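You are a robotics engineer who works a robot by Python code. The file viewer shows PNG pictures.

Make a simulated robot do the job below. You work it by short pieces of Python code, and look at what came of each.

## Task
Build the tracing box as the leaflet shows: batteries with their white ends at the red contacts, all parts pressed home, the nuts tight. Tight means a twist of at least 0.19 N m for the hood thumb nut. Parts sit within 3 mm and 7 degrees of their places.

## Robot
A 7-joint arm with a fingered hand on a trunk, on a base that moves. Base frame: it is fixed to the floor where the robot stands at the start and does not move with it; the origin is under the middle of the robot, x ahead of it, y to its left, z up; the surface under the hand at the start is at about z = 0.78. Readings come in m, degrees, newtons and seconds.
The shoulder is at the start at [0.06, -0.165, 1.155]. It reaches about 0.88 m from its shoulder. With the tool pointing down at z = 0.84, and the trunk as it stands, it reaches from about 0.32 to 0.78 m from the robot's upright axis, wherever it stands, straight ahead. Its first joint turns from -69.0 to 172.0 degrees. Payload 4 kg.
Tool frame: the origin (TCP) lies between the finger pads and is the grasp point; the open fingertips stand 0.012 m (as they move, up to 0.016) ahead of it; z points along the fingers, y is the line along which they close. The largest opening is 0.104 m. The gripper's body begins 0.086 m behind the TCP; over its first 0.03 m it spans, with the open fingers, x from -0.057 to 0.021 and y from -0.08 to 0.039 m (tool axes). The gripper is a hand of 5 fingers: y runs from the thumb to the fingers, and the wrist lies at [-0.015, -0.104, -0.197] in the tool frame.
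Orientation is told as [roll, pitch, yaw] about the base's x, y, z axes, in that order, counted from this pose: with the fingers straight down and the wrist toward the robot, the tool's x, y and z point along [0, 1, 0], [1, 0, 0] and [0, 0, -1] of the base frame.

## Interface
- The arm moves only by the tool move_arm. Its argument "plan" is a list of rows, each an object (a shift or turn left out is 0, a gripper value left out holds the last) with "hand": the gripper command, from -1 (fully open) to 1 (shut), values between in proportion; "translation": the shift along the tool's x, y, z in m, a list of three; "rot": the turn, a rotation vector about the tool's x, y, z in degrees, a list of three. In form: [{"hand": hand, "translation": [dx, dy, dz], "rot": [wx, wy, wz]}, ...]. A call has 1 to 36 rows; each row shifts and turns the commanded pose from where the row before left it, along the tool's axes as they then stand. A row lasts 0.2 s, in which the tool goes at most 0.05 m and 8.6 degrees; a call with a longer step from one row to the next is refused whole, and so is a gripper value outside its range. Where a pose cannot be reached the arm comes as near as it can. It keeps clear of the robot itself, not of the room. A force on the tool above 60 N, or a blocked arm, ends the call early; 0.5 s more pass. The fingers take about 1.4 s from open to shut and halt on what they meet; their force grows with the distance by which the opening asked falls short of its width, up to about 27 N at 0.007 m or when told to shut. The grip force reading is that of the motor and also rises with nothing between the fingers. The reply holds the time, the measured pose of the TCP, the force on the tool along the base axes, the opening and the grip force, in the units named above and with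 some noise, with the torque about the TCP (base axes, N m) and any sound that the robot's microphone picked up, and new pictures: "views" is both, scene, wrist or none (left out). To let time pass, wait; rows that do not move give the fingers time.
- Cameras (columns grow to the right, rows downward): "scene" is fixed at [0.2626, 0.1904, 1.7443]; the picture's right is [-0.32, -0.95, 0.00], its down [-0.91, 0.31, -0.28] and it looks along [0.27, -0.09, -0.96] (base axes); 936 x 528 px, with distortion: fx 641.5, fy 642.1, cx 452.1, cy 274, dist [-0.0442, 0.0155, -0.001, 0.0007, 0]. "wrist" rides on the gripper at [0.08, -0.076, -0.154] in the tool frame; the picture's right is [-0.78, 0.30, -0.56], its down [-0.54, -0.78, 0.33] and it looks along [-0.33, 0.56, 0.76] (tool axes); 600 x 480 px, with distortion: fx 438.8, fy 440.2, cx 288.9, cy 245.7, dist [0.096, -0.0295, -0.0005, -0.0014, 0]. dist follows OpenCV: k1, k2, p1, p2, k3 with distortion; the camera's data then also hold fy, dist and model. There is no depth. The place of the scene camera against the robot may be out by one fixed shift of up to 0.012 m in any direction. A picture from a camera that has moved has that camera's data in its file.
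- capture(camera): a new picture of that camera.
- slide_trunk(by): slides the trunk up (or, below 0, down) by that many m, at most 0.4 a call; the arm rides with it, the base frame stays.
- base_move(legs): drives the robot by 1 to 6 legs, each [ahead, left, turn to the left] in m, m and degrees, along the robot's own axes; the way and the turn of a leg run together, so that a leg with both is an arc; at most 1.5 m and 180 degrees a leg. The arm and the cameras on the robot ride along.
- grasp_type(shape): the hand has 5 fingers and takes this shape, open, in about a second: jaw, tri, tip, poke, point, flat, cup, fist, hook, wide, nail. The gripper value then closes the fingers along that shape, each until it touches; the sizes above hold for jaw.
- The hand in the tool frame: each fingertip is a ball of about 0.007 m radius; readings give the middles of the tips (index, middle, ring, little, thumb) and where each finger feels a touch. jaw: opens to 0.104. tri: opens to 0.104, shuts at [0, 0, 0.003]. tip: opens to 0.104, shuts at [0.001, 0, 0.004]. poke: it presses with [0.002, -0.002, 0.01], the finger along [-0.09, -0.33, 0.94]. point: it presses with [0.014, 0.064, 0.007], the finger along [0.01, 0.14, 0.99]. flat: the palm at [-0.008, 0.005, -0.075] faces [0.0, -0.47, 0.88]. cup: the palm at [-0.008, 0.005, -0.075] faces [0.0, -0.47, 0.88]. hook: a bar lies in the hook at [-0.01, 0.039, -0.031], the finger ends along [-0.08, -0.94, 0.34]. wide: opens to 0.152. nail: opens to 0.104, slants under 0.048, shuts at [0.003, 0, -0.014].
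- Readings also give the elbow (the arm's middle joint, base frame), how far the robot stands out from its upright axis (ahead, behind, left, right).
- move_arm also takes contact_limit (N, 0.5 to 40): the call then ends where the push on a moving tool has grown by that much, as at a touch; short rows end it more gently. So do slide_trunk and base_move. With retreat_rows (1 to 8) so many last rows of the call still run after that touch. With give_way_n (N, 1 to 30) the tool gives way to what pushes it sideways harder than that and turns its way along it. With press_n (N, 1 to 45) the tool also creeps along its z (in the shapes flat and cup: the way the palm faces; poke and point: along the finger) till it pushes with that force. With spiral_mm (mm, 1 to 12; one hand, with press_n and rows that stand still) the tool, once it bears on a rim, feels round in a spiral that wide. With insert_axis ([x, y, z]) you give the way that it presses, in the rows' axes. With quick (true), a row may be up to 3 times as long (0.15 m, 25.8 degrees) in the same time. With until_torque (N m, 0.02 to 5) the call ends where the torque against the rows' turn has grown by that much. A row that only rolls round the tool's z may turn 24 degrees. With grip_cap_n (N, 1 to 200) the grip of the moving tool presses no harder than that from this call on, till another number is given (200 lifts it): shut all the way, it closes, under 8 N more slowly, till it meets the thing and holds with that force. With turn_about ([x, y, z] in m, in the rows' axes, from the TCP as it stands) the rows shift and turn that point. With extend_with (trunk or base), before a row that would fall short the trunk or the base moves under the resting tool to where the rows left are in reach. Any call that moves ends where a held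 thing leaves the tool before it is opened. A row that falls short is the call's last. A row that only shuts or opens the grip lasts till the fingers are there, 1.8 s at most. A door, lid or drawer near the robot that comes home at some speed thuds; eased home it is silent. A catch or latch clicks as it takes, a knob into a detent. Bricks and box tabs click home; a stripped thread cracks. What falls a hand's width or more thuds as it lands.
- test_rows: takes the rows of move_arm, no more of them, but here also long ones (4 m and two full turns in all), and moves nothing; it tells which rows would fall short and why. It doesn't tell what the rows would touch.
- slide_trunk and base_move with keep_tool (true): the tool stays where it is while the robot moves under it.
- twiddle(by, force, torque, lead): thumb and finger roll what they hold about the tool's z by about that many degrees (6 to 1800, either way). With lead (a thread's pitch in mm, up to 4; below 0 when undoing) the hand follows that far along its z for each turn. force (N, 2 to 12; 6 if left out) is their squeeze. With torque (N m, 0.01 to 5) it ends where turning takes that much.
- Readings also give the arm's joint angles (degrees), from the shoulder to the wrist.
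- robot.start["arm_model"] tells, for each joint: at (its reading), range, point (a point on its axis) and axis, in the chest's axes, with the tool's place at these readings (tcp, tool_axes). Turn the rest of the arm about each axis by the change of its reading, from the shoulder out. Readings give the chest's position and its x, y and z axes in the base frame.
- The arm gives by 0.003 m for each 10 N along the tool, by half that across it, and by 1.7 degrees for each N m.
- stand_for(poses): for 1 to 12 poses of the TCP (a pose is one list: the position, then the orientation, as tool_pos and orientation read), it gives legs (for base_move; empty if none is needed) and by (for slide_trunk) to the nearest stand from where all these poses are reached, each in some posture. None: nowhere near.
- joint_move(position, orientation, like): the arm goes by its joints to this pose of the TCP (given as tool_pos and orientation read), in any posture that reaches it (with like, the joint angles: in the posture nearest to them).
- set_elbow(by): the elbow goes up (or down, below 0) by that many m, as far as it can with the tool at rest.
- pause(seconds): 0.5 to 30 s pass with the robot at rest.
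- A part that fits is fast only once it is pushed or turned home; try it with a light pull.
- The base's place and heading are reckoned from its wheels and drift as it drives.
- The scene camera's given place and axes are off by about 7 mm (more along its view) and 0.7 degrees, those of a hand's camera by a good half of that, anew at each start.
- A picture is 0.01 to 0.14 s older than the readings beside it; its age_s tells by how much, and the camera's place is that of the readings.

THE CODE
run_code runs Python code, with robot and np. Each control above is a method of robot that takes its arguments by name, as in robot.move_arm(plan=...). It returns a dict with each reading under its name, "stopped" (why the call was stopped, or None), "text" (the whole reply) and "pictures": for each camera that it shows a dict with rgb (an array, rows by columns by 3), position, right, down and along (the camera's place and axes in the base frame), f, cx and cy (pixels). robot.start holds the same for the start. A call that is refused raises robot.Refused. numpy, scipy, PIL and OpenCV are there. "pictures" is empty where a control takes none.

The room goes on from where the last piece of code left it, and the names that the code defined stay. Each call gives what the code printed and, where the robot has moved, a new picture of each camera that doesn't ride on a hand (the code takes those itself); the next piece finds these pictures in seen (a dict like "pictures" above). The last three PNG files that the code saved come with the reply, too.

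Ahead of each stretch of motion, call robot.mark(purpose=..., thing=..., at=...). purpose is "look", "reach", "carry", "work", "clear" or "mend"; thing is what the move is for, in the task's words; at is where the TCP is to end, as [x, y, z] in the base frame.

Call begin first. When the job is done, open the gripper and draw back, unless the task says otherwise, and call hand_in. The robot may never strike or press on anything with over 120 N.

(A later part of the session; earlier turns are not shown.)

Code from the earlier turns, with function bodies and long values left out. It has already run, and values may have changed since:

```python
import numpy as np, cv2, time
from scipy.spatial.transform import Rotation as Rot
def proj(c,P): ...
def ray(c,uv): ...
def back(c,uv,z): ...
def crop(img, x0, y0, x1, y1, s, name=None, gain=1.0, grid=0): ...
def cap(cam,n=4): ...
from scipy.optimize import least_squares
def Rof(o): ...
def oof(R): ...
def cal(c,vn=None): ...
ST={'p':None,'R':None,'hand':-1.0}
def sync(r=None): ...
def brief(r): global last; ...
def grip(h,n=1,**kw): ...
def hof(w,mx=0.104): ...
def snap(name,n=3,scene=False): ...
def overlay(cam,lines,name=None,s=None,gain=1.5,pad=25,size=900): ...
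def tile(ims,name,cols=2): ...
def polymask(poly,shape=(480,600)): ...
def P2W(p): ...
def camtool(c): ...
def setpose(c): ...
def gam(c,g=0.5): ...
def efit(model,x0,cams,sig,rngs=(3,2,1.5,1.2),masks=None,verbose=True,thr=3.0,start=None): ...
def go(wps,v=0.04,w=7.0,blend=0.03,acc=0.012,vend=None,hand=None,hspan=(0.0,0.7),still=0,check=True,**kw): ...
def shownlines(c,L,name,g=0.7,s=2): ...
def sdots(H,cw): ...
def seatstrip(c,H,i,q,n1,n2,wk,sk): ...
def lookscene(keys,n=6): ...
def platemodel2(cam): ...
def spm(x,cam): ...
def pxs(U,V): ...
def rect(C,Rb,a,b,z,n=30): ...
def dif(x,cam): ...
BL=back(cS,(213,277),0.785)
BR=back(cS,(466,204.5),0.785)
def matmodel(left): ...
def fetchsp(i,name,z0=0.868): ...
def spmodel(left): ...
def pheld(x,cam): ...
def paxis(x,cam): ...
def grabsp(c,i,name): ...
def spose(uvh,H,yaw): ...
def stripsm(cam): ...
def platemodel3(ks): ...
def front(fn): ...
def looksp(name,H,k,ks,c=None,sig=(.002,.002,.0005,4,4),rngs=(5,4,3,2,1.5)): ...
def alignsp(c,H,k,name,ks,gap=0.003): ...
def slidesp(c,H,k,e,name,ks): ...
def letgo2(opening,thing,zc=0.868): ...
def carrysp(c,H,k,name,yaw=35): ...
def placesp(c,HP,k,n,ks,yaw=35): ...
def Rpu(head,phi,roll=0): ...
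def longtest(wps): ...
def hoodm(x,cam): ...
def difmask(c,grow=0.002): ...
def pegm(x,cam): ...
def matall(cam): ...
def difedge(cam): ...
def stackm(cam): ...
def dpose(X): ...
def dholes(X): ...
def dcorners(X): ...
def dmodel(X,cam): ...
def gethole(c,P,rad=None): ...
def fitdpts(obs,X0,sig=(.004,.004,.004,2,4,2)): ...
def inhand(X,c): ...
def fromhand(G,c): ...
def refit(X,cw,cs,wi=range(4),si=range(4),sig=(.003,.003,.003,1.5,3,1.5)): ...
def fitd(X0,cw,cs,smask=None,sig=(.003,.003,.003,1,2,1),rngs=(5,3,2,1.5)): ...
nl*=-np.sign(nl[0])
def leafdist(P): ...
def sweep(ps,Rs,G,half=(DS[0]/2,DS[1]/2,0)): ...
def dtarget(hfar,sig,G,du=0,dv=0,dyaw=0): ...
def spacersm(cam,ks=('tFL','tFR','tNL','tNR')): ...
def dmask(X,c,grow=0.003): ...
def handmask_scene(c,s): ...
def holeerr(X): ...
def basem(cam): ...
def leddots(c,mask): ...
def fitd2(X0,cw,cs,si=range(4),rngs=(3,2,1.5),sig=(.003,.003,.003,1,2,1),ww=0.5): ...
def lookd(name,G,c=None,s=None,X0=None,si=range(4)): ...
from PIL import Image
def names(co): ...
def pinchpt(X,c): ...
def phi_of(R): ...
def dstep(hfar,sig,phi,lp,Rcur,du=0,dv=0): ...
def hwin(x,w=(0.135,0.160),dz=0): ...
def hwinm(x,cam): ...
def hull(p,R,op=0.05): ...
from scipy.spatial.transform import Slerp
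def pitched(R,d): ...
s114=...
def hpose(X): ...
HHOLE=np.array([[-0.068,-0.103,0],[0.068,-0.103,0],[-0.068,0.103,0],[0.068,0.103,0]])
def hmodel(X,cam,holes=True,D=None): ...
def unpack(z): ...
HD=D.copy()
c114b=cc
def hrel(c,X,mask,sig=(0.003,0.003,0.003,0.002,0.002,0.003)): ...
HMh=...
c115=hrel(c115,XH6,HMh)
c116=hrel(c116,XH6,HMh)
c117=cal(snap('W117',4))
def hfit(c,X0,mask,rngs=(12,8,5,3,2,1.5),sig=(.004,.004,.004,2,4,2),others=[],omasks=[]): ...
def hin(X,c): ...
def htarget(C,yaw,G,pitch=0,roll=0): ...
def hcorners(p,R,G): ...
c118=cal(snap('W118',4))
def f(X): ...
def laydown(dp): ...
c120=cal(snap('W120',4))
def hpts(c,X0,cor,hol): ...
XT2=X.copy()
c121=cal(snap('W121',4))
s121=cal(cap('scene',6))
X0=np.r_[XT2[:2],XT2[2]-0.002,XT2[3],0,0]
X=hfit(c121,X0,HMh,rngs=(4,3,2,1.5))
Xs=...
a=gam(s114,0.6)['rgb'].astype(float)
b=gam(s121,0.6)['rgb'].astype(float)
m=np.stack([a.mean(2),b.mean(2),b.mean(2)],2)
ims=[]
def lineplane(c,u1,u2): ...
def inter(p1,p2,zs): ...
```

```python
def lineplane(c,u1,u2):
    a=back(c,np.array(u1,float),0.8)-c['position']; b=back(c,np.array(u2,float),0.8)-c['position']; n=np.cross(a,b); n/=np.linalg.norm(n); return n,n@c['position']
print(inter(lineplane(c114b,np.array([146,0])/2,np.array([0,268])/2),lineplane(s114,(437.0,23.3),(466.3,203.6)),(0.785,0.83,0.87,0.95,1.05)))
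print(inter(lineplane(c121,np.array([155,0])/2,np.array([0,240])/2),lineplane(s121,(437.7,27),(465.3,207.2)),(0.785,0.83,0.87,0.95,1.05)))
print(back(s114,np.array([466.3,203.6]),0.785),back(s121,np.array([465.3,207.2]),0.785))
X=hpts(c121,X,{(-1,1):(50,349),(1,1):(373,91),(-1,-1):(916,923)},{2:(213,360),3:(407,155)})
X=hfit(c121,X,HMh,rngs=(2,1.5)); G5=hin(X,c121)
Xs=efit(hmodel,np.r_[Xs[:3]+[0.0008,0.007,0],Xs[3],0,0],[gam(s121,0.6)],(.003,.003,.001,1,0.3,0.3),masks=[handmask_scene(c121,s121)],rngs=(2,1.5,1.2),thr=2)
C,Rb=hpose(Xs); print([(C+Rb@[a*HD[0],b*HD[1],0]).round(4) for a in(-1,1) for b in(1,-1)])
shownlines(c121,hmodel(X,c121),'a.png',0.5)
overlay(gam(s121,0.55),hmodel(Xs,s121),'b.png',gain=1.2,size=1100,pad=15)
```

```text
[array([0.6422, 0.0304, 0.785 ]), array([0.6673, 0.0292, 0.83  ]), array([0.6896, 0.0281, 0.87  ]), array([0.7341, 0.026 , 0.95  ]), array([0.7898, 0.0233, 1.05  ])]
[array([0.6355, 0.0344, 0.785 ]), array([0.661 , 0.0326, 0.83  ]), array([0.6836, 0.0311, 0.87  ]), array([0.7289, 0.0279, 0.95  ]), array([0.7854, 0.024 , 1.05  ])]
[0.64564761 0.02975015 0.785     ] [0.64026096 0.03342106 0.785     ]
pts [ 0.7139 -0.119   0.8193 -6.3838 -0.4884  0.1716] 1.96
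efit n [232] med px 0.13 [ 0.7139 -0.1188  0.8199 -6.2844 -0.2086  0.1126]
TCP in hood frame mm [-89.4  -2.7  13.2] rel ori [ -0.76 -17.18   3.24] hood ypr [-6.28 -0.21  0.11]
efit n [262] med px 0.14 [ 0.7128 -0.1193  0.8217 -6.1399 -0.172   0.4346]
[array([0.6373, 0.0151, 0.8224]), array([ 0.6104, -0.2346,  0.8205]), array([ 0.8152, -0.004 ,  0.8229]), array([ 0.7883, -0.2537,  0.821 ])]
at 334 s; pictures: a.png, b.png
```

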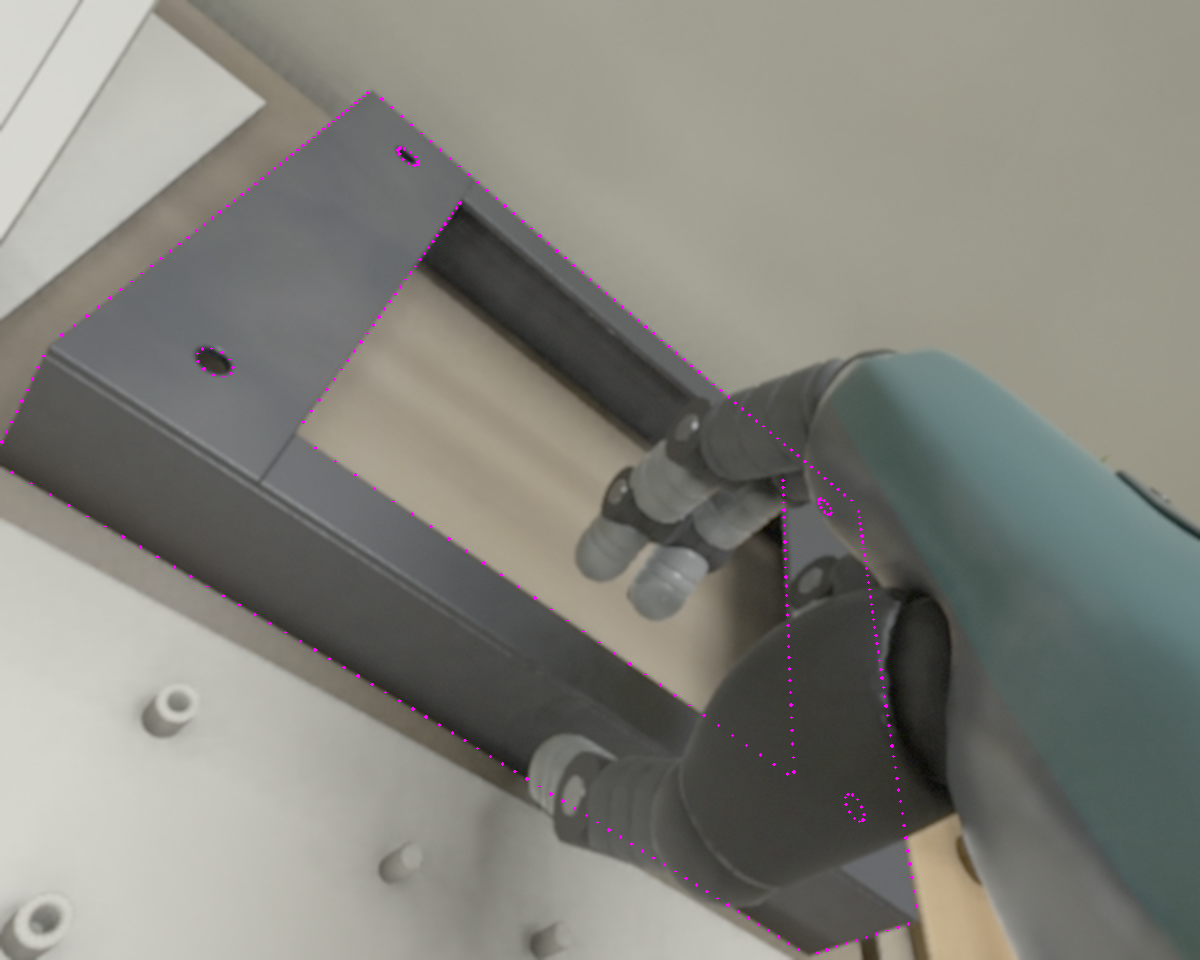

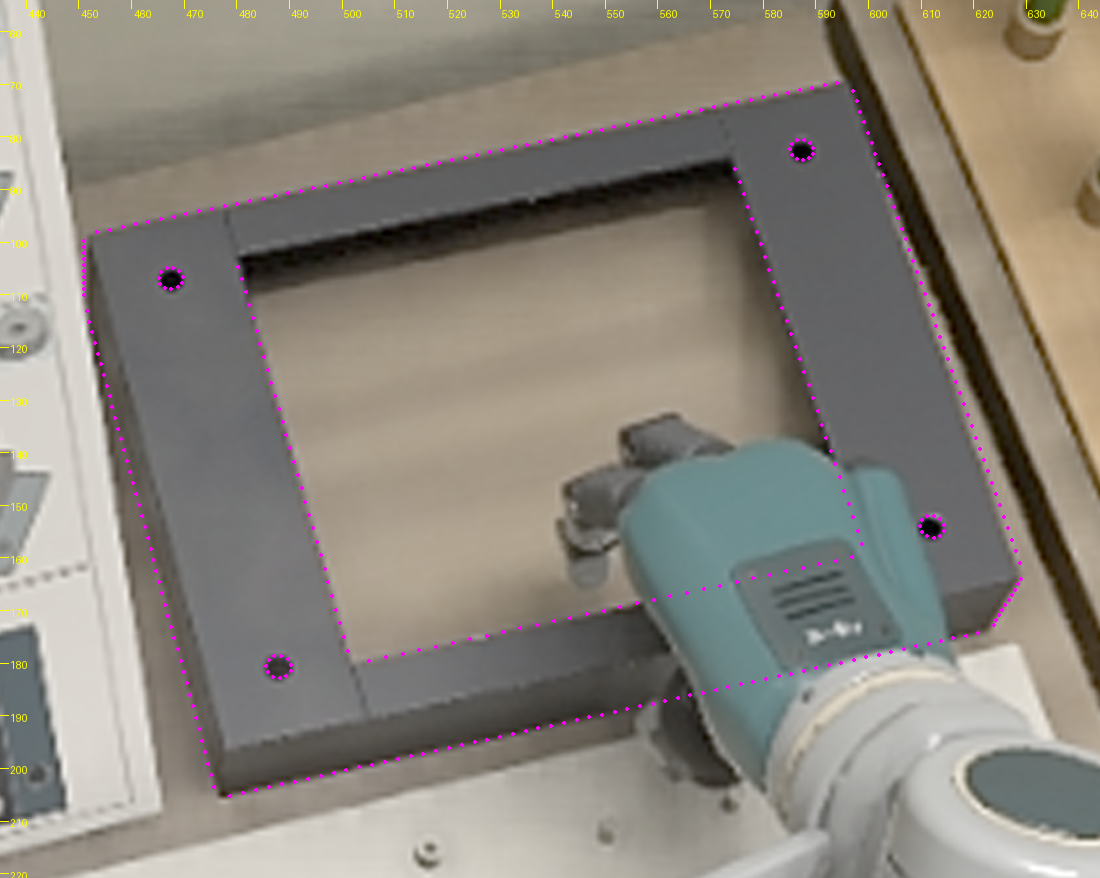

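```python
setpose(c121); XH7=X.copy(); C,Rb=hpose(XH7)
Rg=Rb@Rof([0,-8,0]); g=C+Rb@[-0.0803,0,-0.0045]; print(g.round(4),oof(Rg).round(1))
sl=Slerp([0,1],Rot.from_matrix([ST['R'],Rg]))
robot.mark(purpose='mend',thing='hood frame',at=[float(v) for v in g])
r=go([(g+[-0.002,0,0.011],sl(0.7).as_matrix()),(g,Rg)],v=0.006,w=3,blend=0.004,still=2,contact_limit=4)
c122=cal(snap('W122',4))
HMh=polymask([(255,395),(262,362),(295,358),(340,375),(350,340),(383,316),(398,300),(400,275),(405,255),(385,254),(350,290),(335,335),(298,325),(278,295),(305,225),(350,190),(420,172),(475,170),(600,255),(600,480),(490,480),(470,420),(440,431),(410,441),(380,455),(370,468),(330,455),(275,430)],(480,600))
X=hfit(c122,XH7,HMh,rngs=(6,4,3,2,1.5)); G6=hin(X,c122)
shownlines(c122,hmodel(X,c122),'a.png',0.5)
```

```text
tool in map [ 0.6247 -0.1117  0.8328] [ -0.66 -17.39  -3.07]  reading-map mm [ 1.1 -1.3 -0.2]
[ 0.6341 -0.11    0.8151] [ 0.1 -8.2 -6.3]
time_s: 335.1 | tool_pos: [0.6347, -0.111, 0.8138] | orientation: [0.3, -8.5, -6.7] | wrist_force: [0.0, 0.2, -0.1] | mean force: [-0.48, -0.41, -0.26] | torque: [0.02, 0.0, 0.02] | opening: 0.0371 | gripper_force: 0.0 | fingertips: [[0.0093, 0.0247, 0.0047], [-0.0082, 0.0243, 0.0036], [-0.025, -0.0063, -0.0555], [-0.036, -0.0079, -0.0622], [0.0003, -0.0263, 0.0028]] | joint angles: [56.8, 64.0, -75.8, 105.1, -150.0, 52.5, -113.4] | elbow: [0.2521, -0.2978, 1.0639] | joints allow a turn about the tool's z of: [320.0, -30.0]
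   err mm [ 0.6 -1.  -1.3] deg [ 0.15 -0.31 -0.37]
mount [ 0.0797 -0.0754 -0.1546] [-0.13  0.04 -0.13]
efit n [198] med px 0.13 [ 7.1410e-01 -1.2110e-01  8.2020e-01 -6.4092e+00 -2.3330e-01  4.6000e-03]
TCP in hood frame mm [-80.    0.3  -5.7] rel ori [ 0.15 -8.14 -0.28] hood ypr [-6.41 -0.23  0.  ]
at 335 s; pictures: scene, a.png
```

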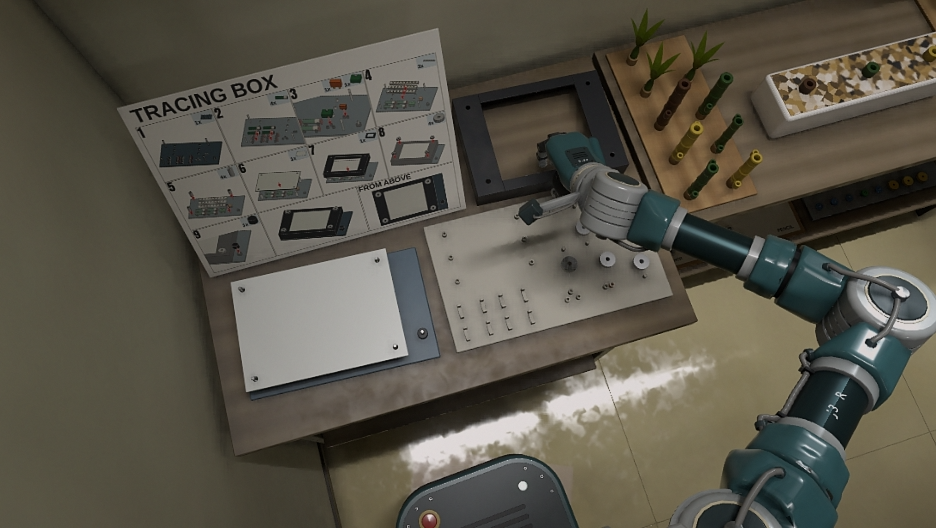

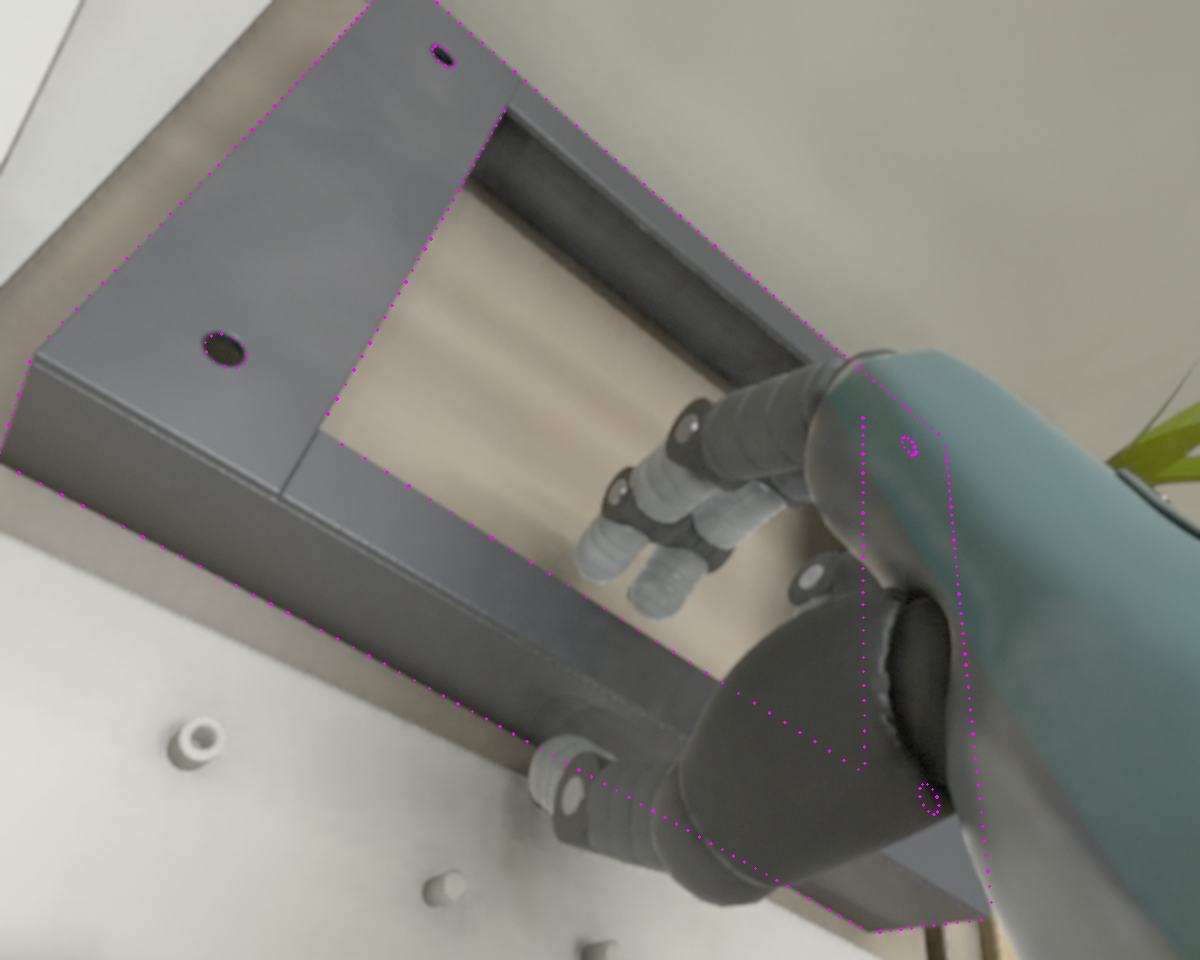

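```python
r=grip(hof(0.009))
c123=cal(snap('W123',4)); X=hfit(c123,X,HMh,rngs=(10,6,4,3,2,1.5)); G6=hin(X,c123)
p,R=camtool(c123); C,Rb=hpose(X)
for t in np.array(last['fingertips'])[[0,1,4]]: print(((Rb.T@(p+R@t-C))*1000).round(1))
shownlines(c123,hmodel(X,c123),'a.png',0.5)
```

```text
time_s: 336.5 | tool_pos: [0.6344, -0.1107, 0.8141] | orientation: [0.1, -8.2, -6.6] | wrist_force: [0.1, -0.3, 0.6] | mean force: [0.02, -0.04, 0.06] | torque: [0.04, 0.13, -0.04] | opening: 0.0125 | gripper_force: 21.4 | fingertips: [[0.0073, 0.0091, 0.0018], [-0.0089, 0.0082, 0.0008], [-0.0248, -0.0073, -0.0605], [-0.0357, -0.0067, -0.0668], [0.0001, -0.0062, 0.0002]] | touch: [[0.0089, 0.0148, -0.0109], [-0.0102, 0.0044, 0.0006], -, -, [-0.0002, -0.0006, -0.001]] | joint angles: [56.8, 64.0, -75.9, 105.1, -149.7, 52.6, -113.7] | elbow: [0.2521, -0.2978, 1.0639] | joints allow a turn about the tool's z of: [320.0, -30.0]
   err mm [ 0.3 -0.7 -1. ] deg [-0.01  0.01 -0.3 ]
mount [ 0.08   -0.0757 -0.1532] [ 0.02 -0.04  0.01]
efit n [65] med px 0.27 [ 0.7171 -0.1195  0.8183 -6.6313  3.0492  0.0159]
TCP in hood frame mm [-82.5  -0.9  -9.6] rel ori [  0.12 -11.25   0.05] hood ypr [-6.63  3.05  0.02]
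[-73.2   6.4  -9.6]
[-74.3  -9.8  -8.8]
[-88.5  -0.8 -11. ]
at 336 s; pictures: scene, a.png
```

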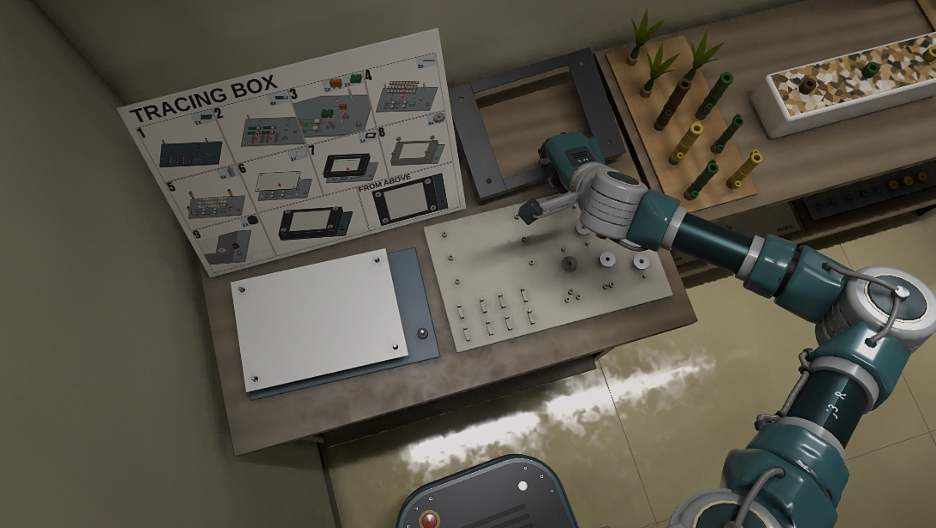

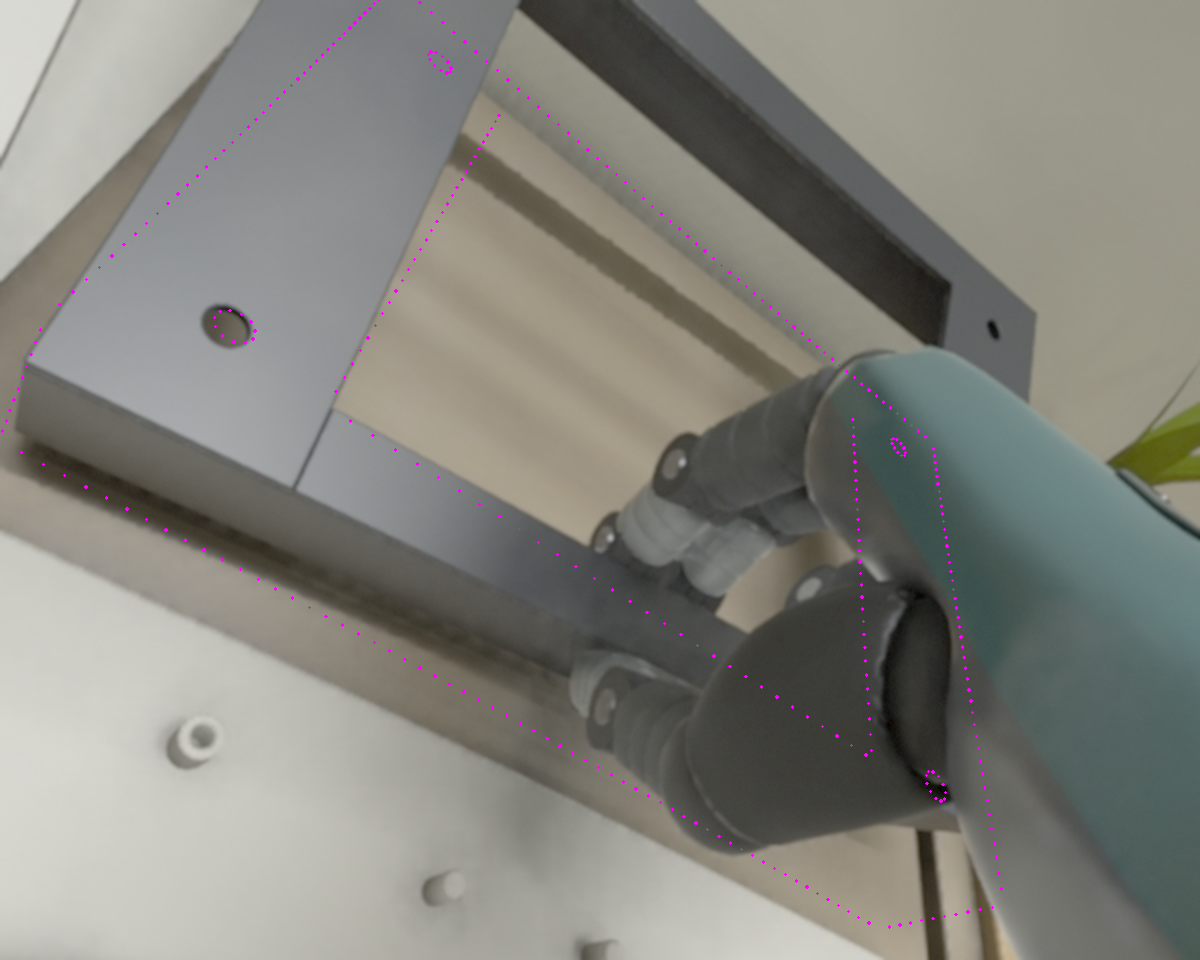

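```python
X=hpts(c123,np.r_[X[:2],0.85,-6.5,-20,0],{(-1,1):(25,358),(1,-1):(1037,313)},{2:(226,326),1:(993,330)})
HMh2=polymask([(280,350),(283,320),(300,318),(345,335),(372,318),(398,300),(400,275),(385,268),(362,310),(335,295),(293,275),(296,250),(330,215),(420,172),(475,170),(600,255),(600,480),(490,480),(470,412),(410,418),(370,430),(330,405),(290,375)],(480,600))
X=hfit(c123,X,HMh2,rngs=(4,3,2,1.5)); G6=hin(X,c123); XT3=X.copy()
p,R=camtool(c123); C,Rb=hpose(X)
for t in np.array(last['fingertips'])[[0,1,4]]: print(((Rb.T@(p+R@t-C))*1000).round(1))
for t in ([0.0089,0.0148,-0.0109],[-0.0102,0.0044,0.0006],[-0.0002,-0.0006,-0.001]): print('touch',((Rb.T@(p+R@t-C))*1000).round(1))
for b in(1,-1): print((C+Rb@[HD[0],b*HD[1],-HD[4]]).round(4),(C+Rb@[-HD[0],b*HD[1],-HD[4]]).round(4))
shownlines(c123,hmodel(X,c123),'a.png',0.5)
s123=cal(cap('scene',4)); overlay(gam(s123,0.55),hmodel(X,s123),'b.png',gain=1.2,size=1100,pad=15)
```

```text
pts [  0.7197  -0.1117   0.8462  -0.4578 -15.6332   0.2168] 0.68
efit n [159] med px 0.30 [  0.718   -0.1118   0.848    0.0762 -15.2574   0.7037]
TCP in hood frame mm [-89.6   1.  -11.8] rel ori [-2.33  6.88 -6.72] hood ypr [  0.08 -15.26   0.7 ]
[-80.    7.2 -15. ]
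[-82.6  -8.8 -13.2]
[-95.7   1.8 -11.2]
touch [-72.7   8.4  -3.1]
touch [-86.5  -9.6 -12.5]
touch [-90.1   0.9 -10.7]
[0.8141 0.0143 0.8353] [0.6414 0.0141 0.7882]
[ 0.8152 -0.2368  0.8323] [ 0.6426 -0.237   0.7852]
at 336 s; pictures: a.png, b.png
```

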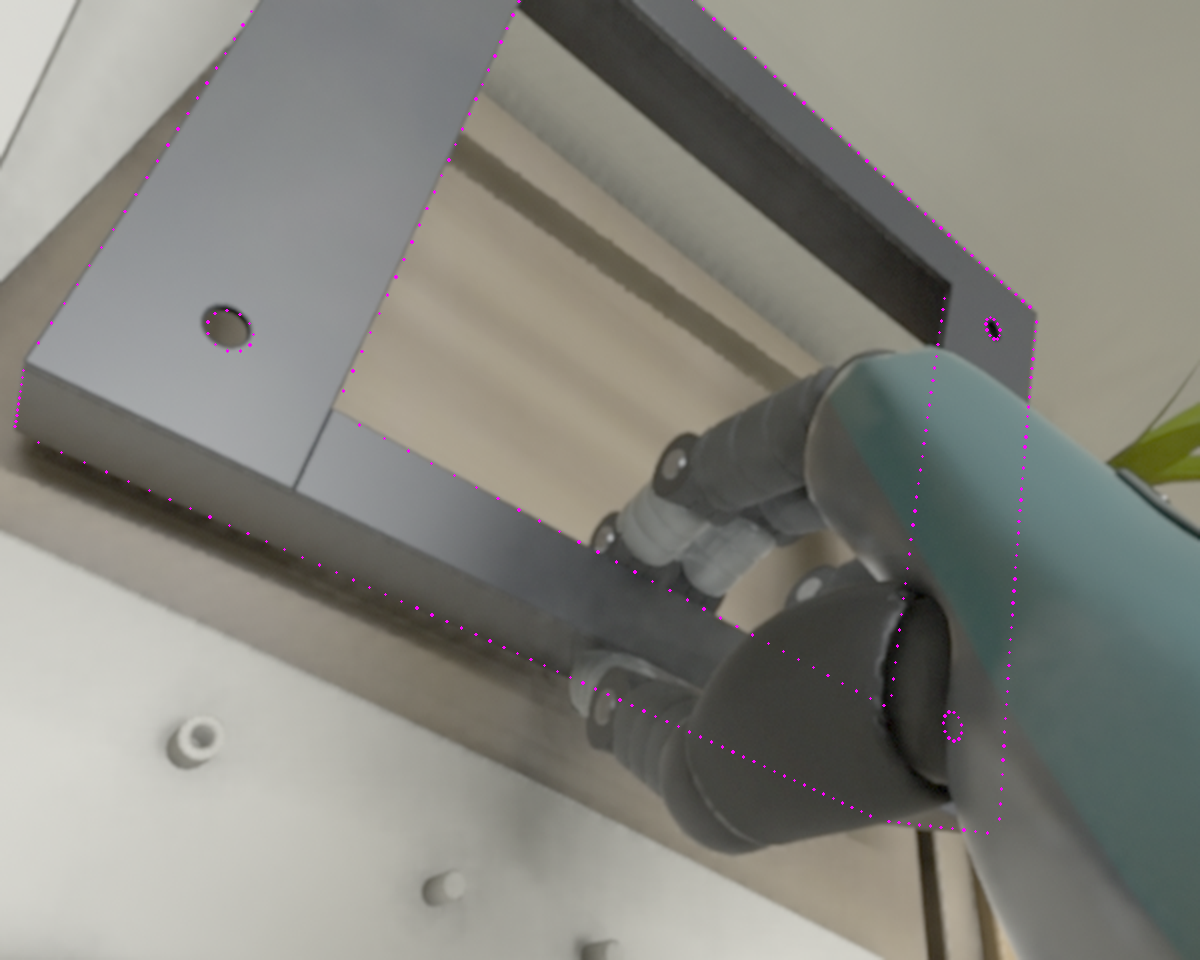

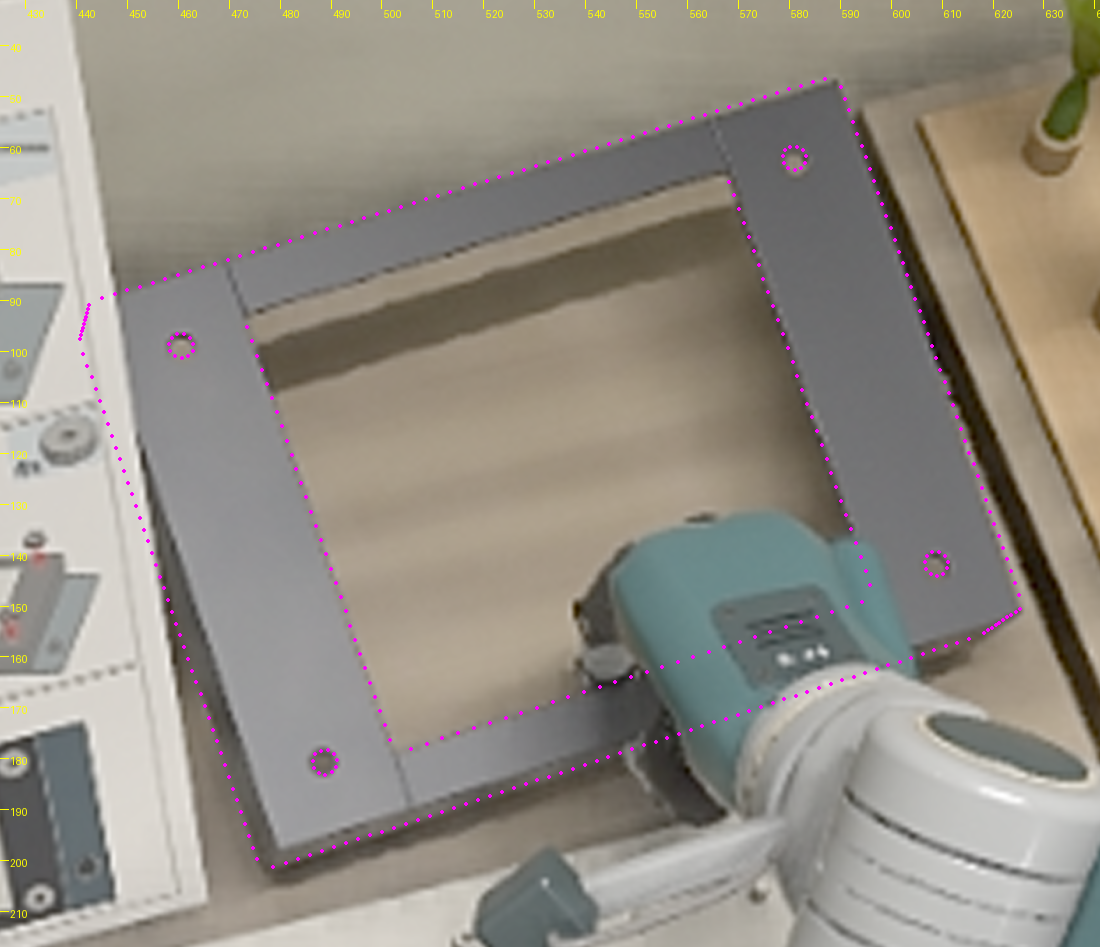

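```python
setpose(c123)
w1=htarget([0.714,-0.122,0.858],-3,G6,-8,0.3); w2=htarget([0.706,-0.128,0.866],-5,G6,0,0)
for w in(w1,w2): print(w[0].round(3),oof(w[1]).round(1),hcorners(*w,G6)[:,1].max().round(3),hcorners(*w,G6)[:,2].min().round(3))
robot.mark(purpose='carry',thing='hood frame',at=[float(v) for v in P2W([-0.09,0,0.047])])
r=go([w1,w2],v=0.008,w=2.5,blend=0.005,still=2)
c124=cal(snap('W124',4)); X=hfit(c124,fromhand(G6,c124),HMh2,rngs=(8,5,3,2,1.5)); G7=hin(X,c124)
shownlines(c124,hmodel(X,c124),'a.png',0.5)
```

```text
tool in map [ 0.6347 -0.1108  0.8131] [ 0.14 -8.2  -6.58]  reading-map mm [-0.3  0.1  1. ]
[ 0.627 -0.116  0.834] [-1.1 -1.  -9.6] 0.008 0.806
[ 0.617 -0.119  0.854] [ -2.3   6.9 -11.7] 0.005 0.827
time_s: 338.8 | tool_pos: [0.6183, -0.1195, 0.8557] | orientation: [-2.4, 6.7, -11.6] | wrist_force: [-0.6, 0.3, -0.9] | mean force: [0.21, -0.28, -1.84] | torque: [-0.01, 0.12, 0.0] | opening: 0.0112 | gripper_force: 7.7 | fingertips: [[0.0092, 0.0118, 0.0041], [-0.0089, 0.0096, 0.0032], [-0.0255, -0.0045, -0.0644], [-0.0373, -0.0055, -0.0699], [-0.0006, -0.0092, 0.0015]] | touch: [[0.009, 0.0153, -0.0094], [-0.0093, 0.018, -0.0087], -, -, [0.0008, -0.0043, 0.0024]] | joint angles: [66.3, 61.9, -74.3, 102.2, -128.1, 70.3, -124.7] | elbow: [0.2747, -0.2924, 1.0864] | joints allow a turn about the tool's z of: [310.0, -30.0]
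   err mm [ 1.5 -0.3  1.5] deg [-0.1  -0.16  0.13]
mount [ 0.0791 -0.0763 -0.1543] [ 0.05  0.   -0.01]
efit n [77] med px 0.14 [ 0.7056 -0.1288  0.8658 -5.8192  3.3312 -3.9111]
TCP in hood frame mm [-87.4   0.4 -15. ] rel ori [ 1.85  3.73 -5.47] hood ypr [-5.82  3.33 -3.91]
at 339 s; pictures: scene, a.png
```

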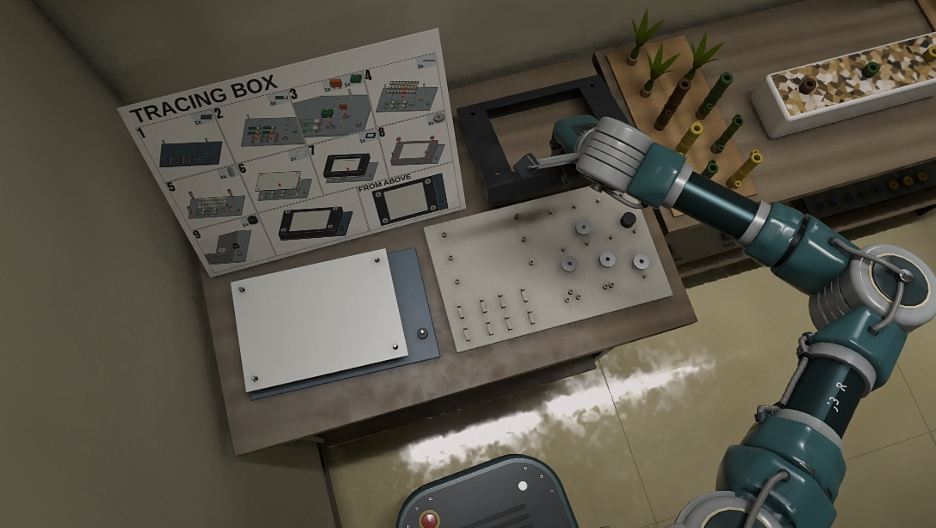

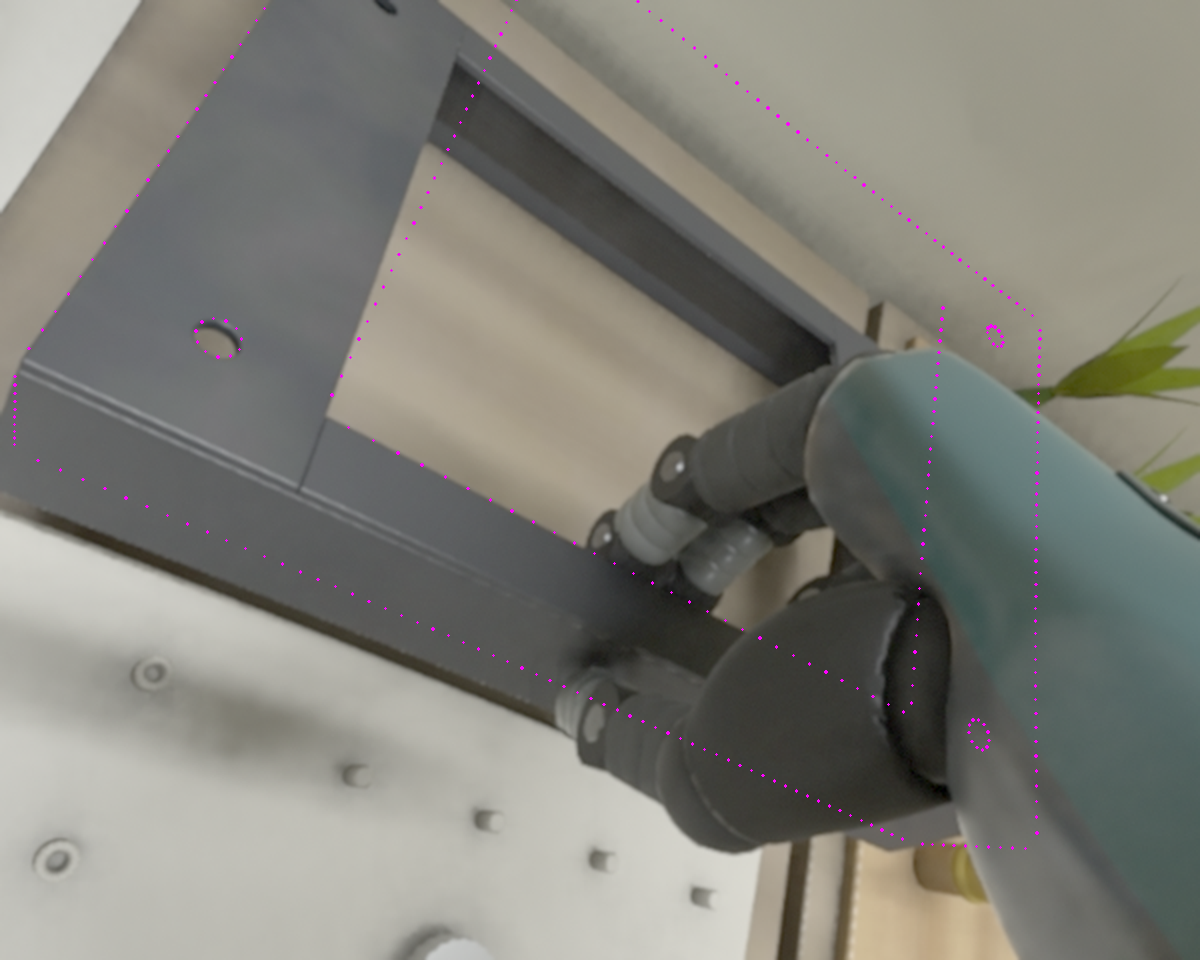

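```python
def hpts2(c,X0,pts):
    def f(X):
        C,Rb=hpose(X); return np.ravel([proj(c,C+Rb@np.array(P))-np.array(uv)/2+0.25 for P,uv in pts])
    X=least_squares(f,X0,x_scale=[.001,.001,.001,1,1,1]).x; print('pts',X.round(4),np.abs(f(X)).max().round(2)); return X
a,b,a2,b2,hh=HD
X=hpts2(c124,np.r_[X[:4],15,0],[((-a,b,0),(23,357)),(HHOLE[2],(216,338)),((-a2,b2,0),(327,417)),((a2,b2,0),(458,52)),((a2,-b2,0),(836,340)),((-a,b2,0),(300,488))])
X=hfit(c124,X,HMh2,rngs=(3,2,1.5)); G7=hin(X,c124)
def hreport(X,c):
    p,R=camtool(c); C,Rb=hpose(X)
    print('tips',[((Rb.T@(p+R@t-C))*1000).round(1).tolist() for t in np.array(last['fingertips'])[[0,1,4]]])
    print('bottom corners',[(C+Rb@[sa*HD[0],sb*HD[1],-HD[4]]).round(4).tolist() for sa in(1,-1) for sb in(1,-1)])
hreport(X,c124); XT4=X.copy()
shownlines(c124,hmodel(X,c124),'a.png',0.5)
```

```text
pts [ 0.7046 -0.1272  0.8443 -4.0197 16.8012  0.0648] 1.81
efit n [179] med px 0.25 [ 0.7038 -0.1271  0.8449 -3.9839 16.7112  0.0265]
TCP in hood frame mm [-85.8   0.7 -14.3] rel ori [-0.21 -9.91 -7.63] hood ypr [-3.98 16.71  0.03]
tips [[-72.3, 8.2, -16.3], [-77.0, -9.5, -15.7], [-94.6, 1.3, -17.3]]
bottom corners [[0.7868, -0.007, 0.7817], [0.7693, -0.2575, 0.7816], [0.6158, 0.0049, 0.8332], [0.5984, -0.2456, 0.8331]]
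at 339 s; pictures: a.png
```

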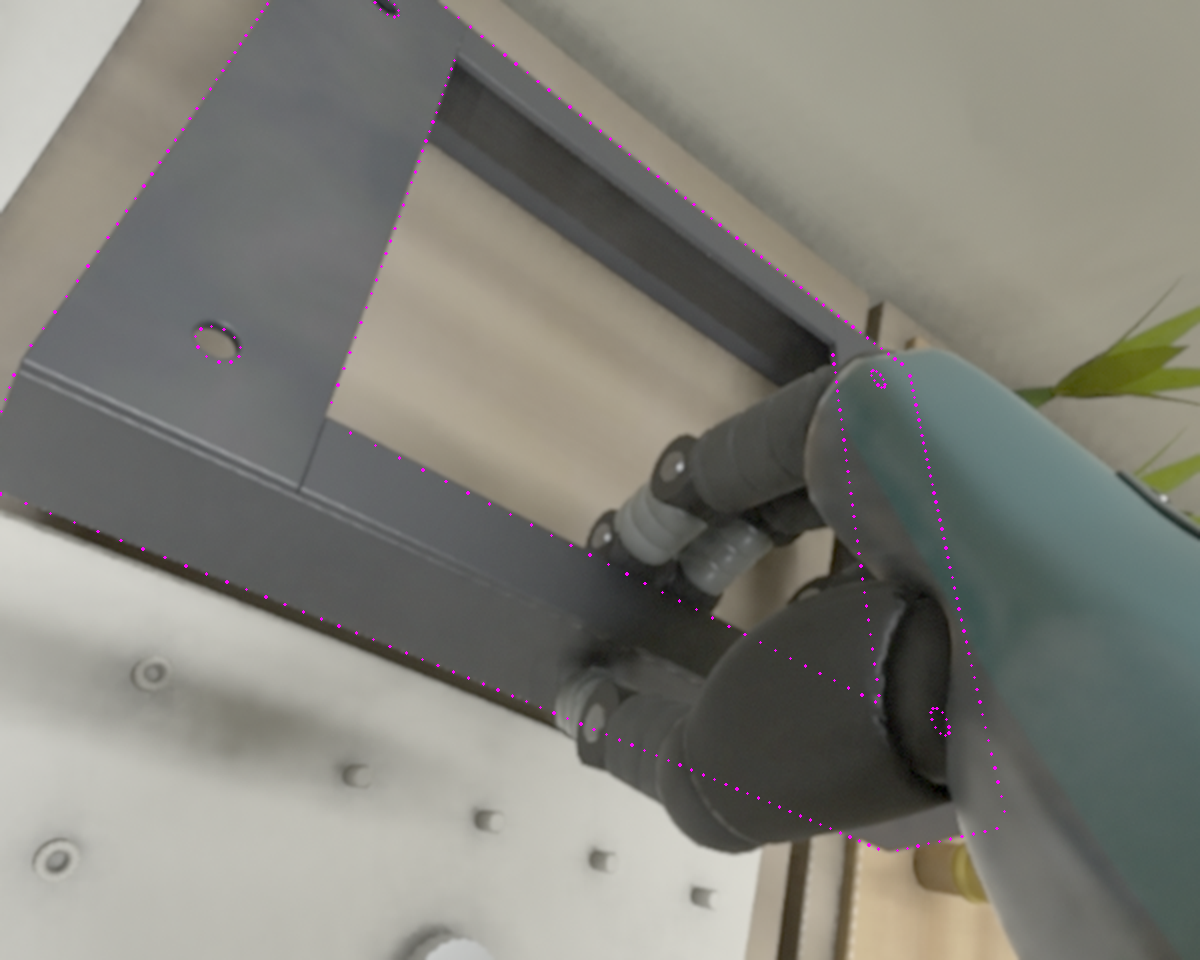

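```python
sync()
r=grip(1.0,n=3,grip_cap_n=200)
c125=cal(snap('W125',4)); s125=cal(cap('scene',4))
Image.fromarray(np.clip(gam(c125,0.5)['rgb'],0,255).astype(np.uint8)).resize((1200,960)).save('a.png')
```

```text
time_s: 339.7 | tool_pos: [0.6181, -0.1196, 0.8553] | orientation: [-2.3, 6.6, -11.7] | wrist_force: [0.1, 0.0, -2.5] | mean force: [0.0, 0.26, -2.01] | torque: [0.01, 0.14, -0.01] | opening: 0.0077 | gripper_force: 27.4 | fingertips: [[0.0064, 0.0077, 0.0005], [-0.0088, 0.006, 0.0021], [-0.0248, -0.0055, -0.0654], [-0.0372, -0.0051, -0.0702], [0.0008, -0.0068, 0.0013]] | touch: [[0.0079, 0.0144, -0.0164], [-0.0091, 0.0023, 0.0023], -, -, [0.001, -0.0025, 0.0001]] | joint angles: [66.3, 61.9, -74.3, 102.2, -128.0, 70.3, -124.7] | elbow: [0.2726, -0.2937, 1.0867] | joints allow a turn about the tool's z of: [310.0, -30.0]
   err mm [-0.2 -0.1 -0.4] deg [ 0.08 -0.12 -0.11]
mount [ 0.0792 -0.0759 -0.1544] [-0.07 -0.06 -0.21]
at 340 s; pictures: scene, a.png
```

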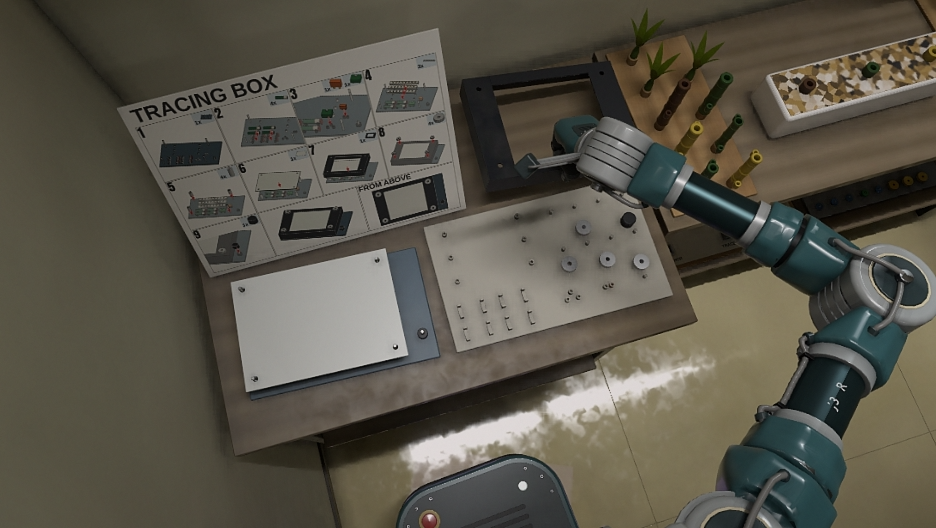

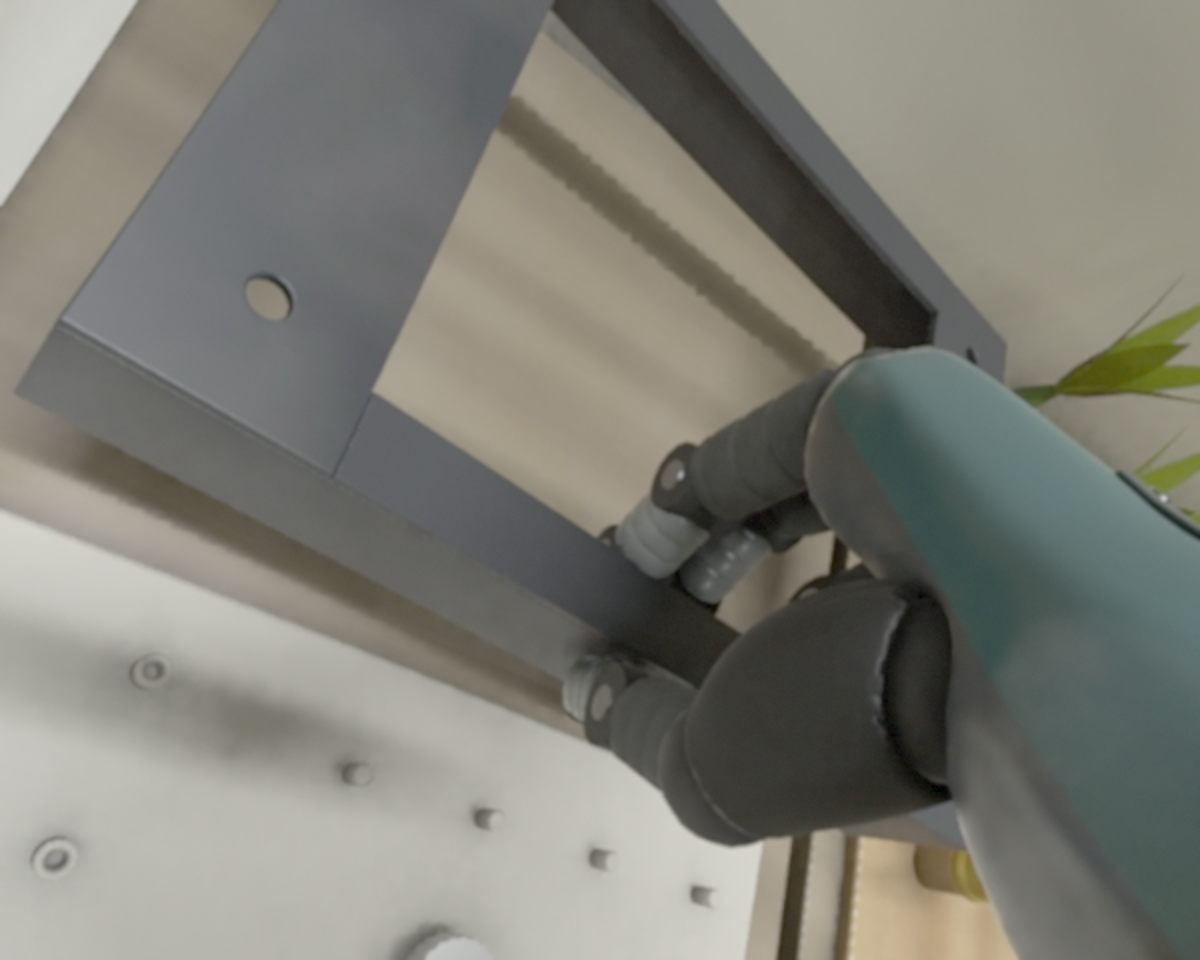

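```python
X=hpts2(c125,np.r_[X[:2],0.87,-9,0,0],[((-a,b,0),(61,318)),(HHOLE[2],(269,297)),((-a2,b2,0),(373,392)),((a2,-b2,0),(937,312)),((-a,b2,0),(334,475)),((-a,b,-hh),(16,393)),((a,-b,0),(1007,343))])
X=hfit(c125,X,HMh2,rngs=(3,2,1.5)); G8=hin(X,c125); hreport(X,c125)
shownlines(c125,hmodel(X,c125),'a.png',0.5)
```

```text
pts [ 0.706  -0.1331  0.8684 -6.2404  1.6403  5.6362] 1.72
efit n [149] med px 0.14 [ 0.7048 -0.1328  0.8693 -6.3479  0.9393  6.0151]
TCP in hood frame mm [-87.7   1.  -15.4] rel ori [-8.3   5.24 -5.79] hood ypr [-6.35  0.94  6.02]
tips [[-79.6, 6.4, -17.6], [-82.8, -8.6, -16.8], [-94.5, 2.3, -16.2]]
bottom corners [[0.8076, -0.0145, 0.8421], [0.7795, -0.2627, 0.8157], [0.6297, 0.0053, 0.845], [0.6017, -0.2429, 0.8187]]
at 340 s; pictures: a.png
```

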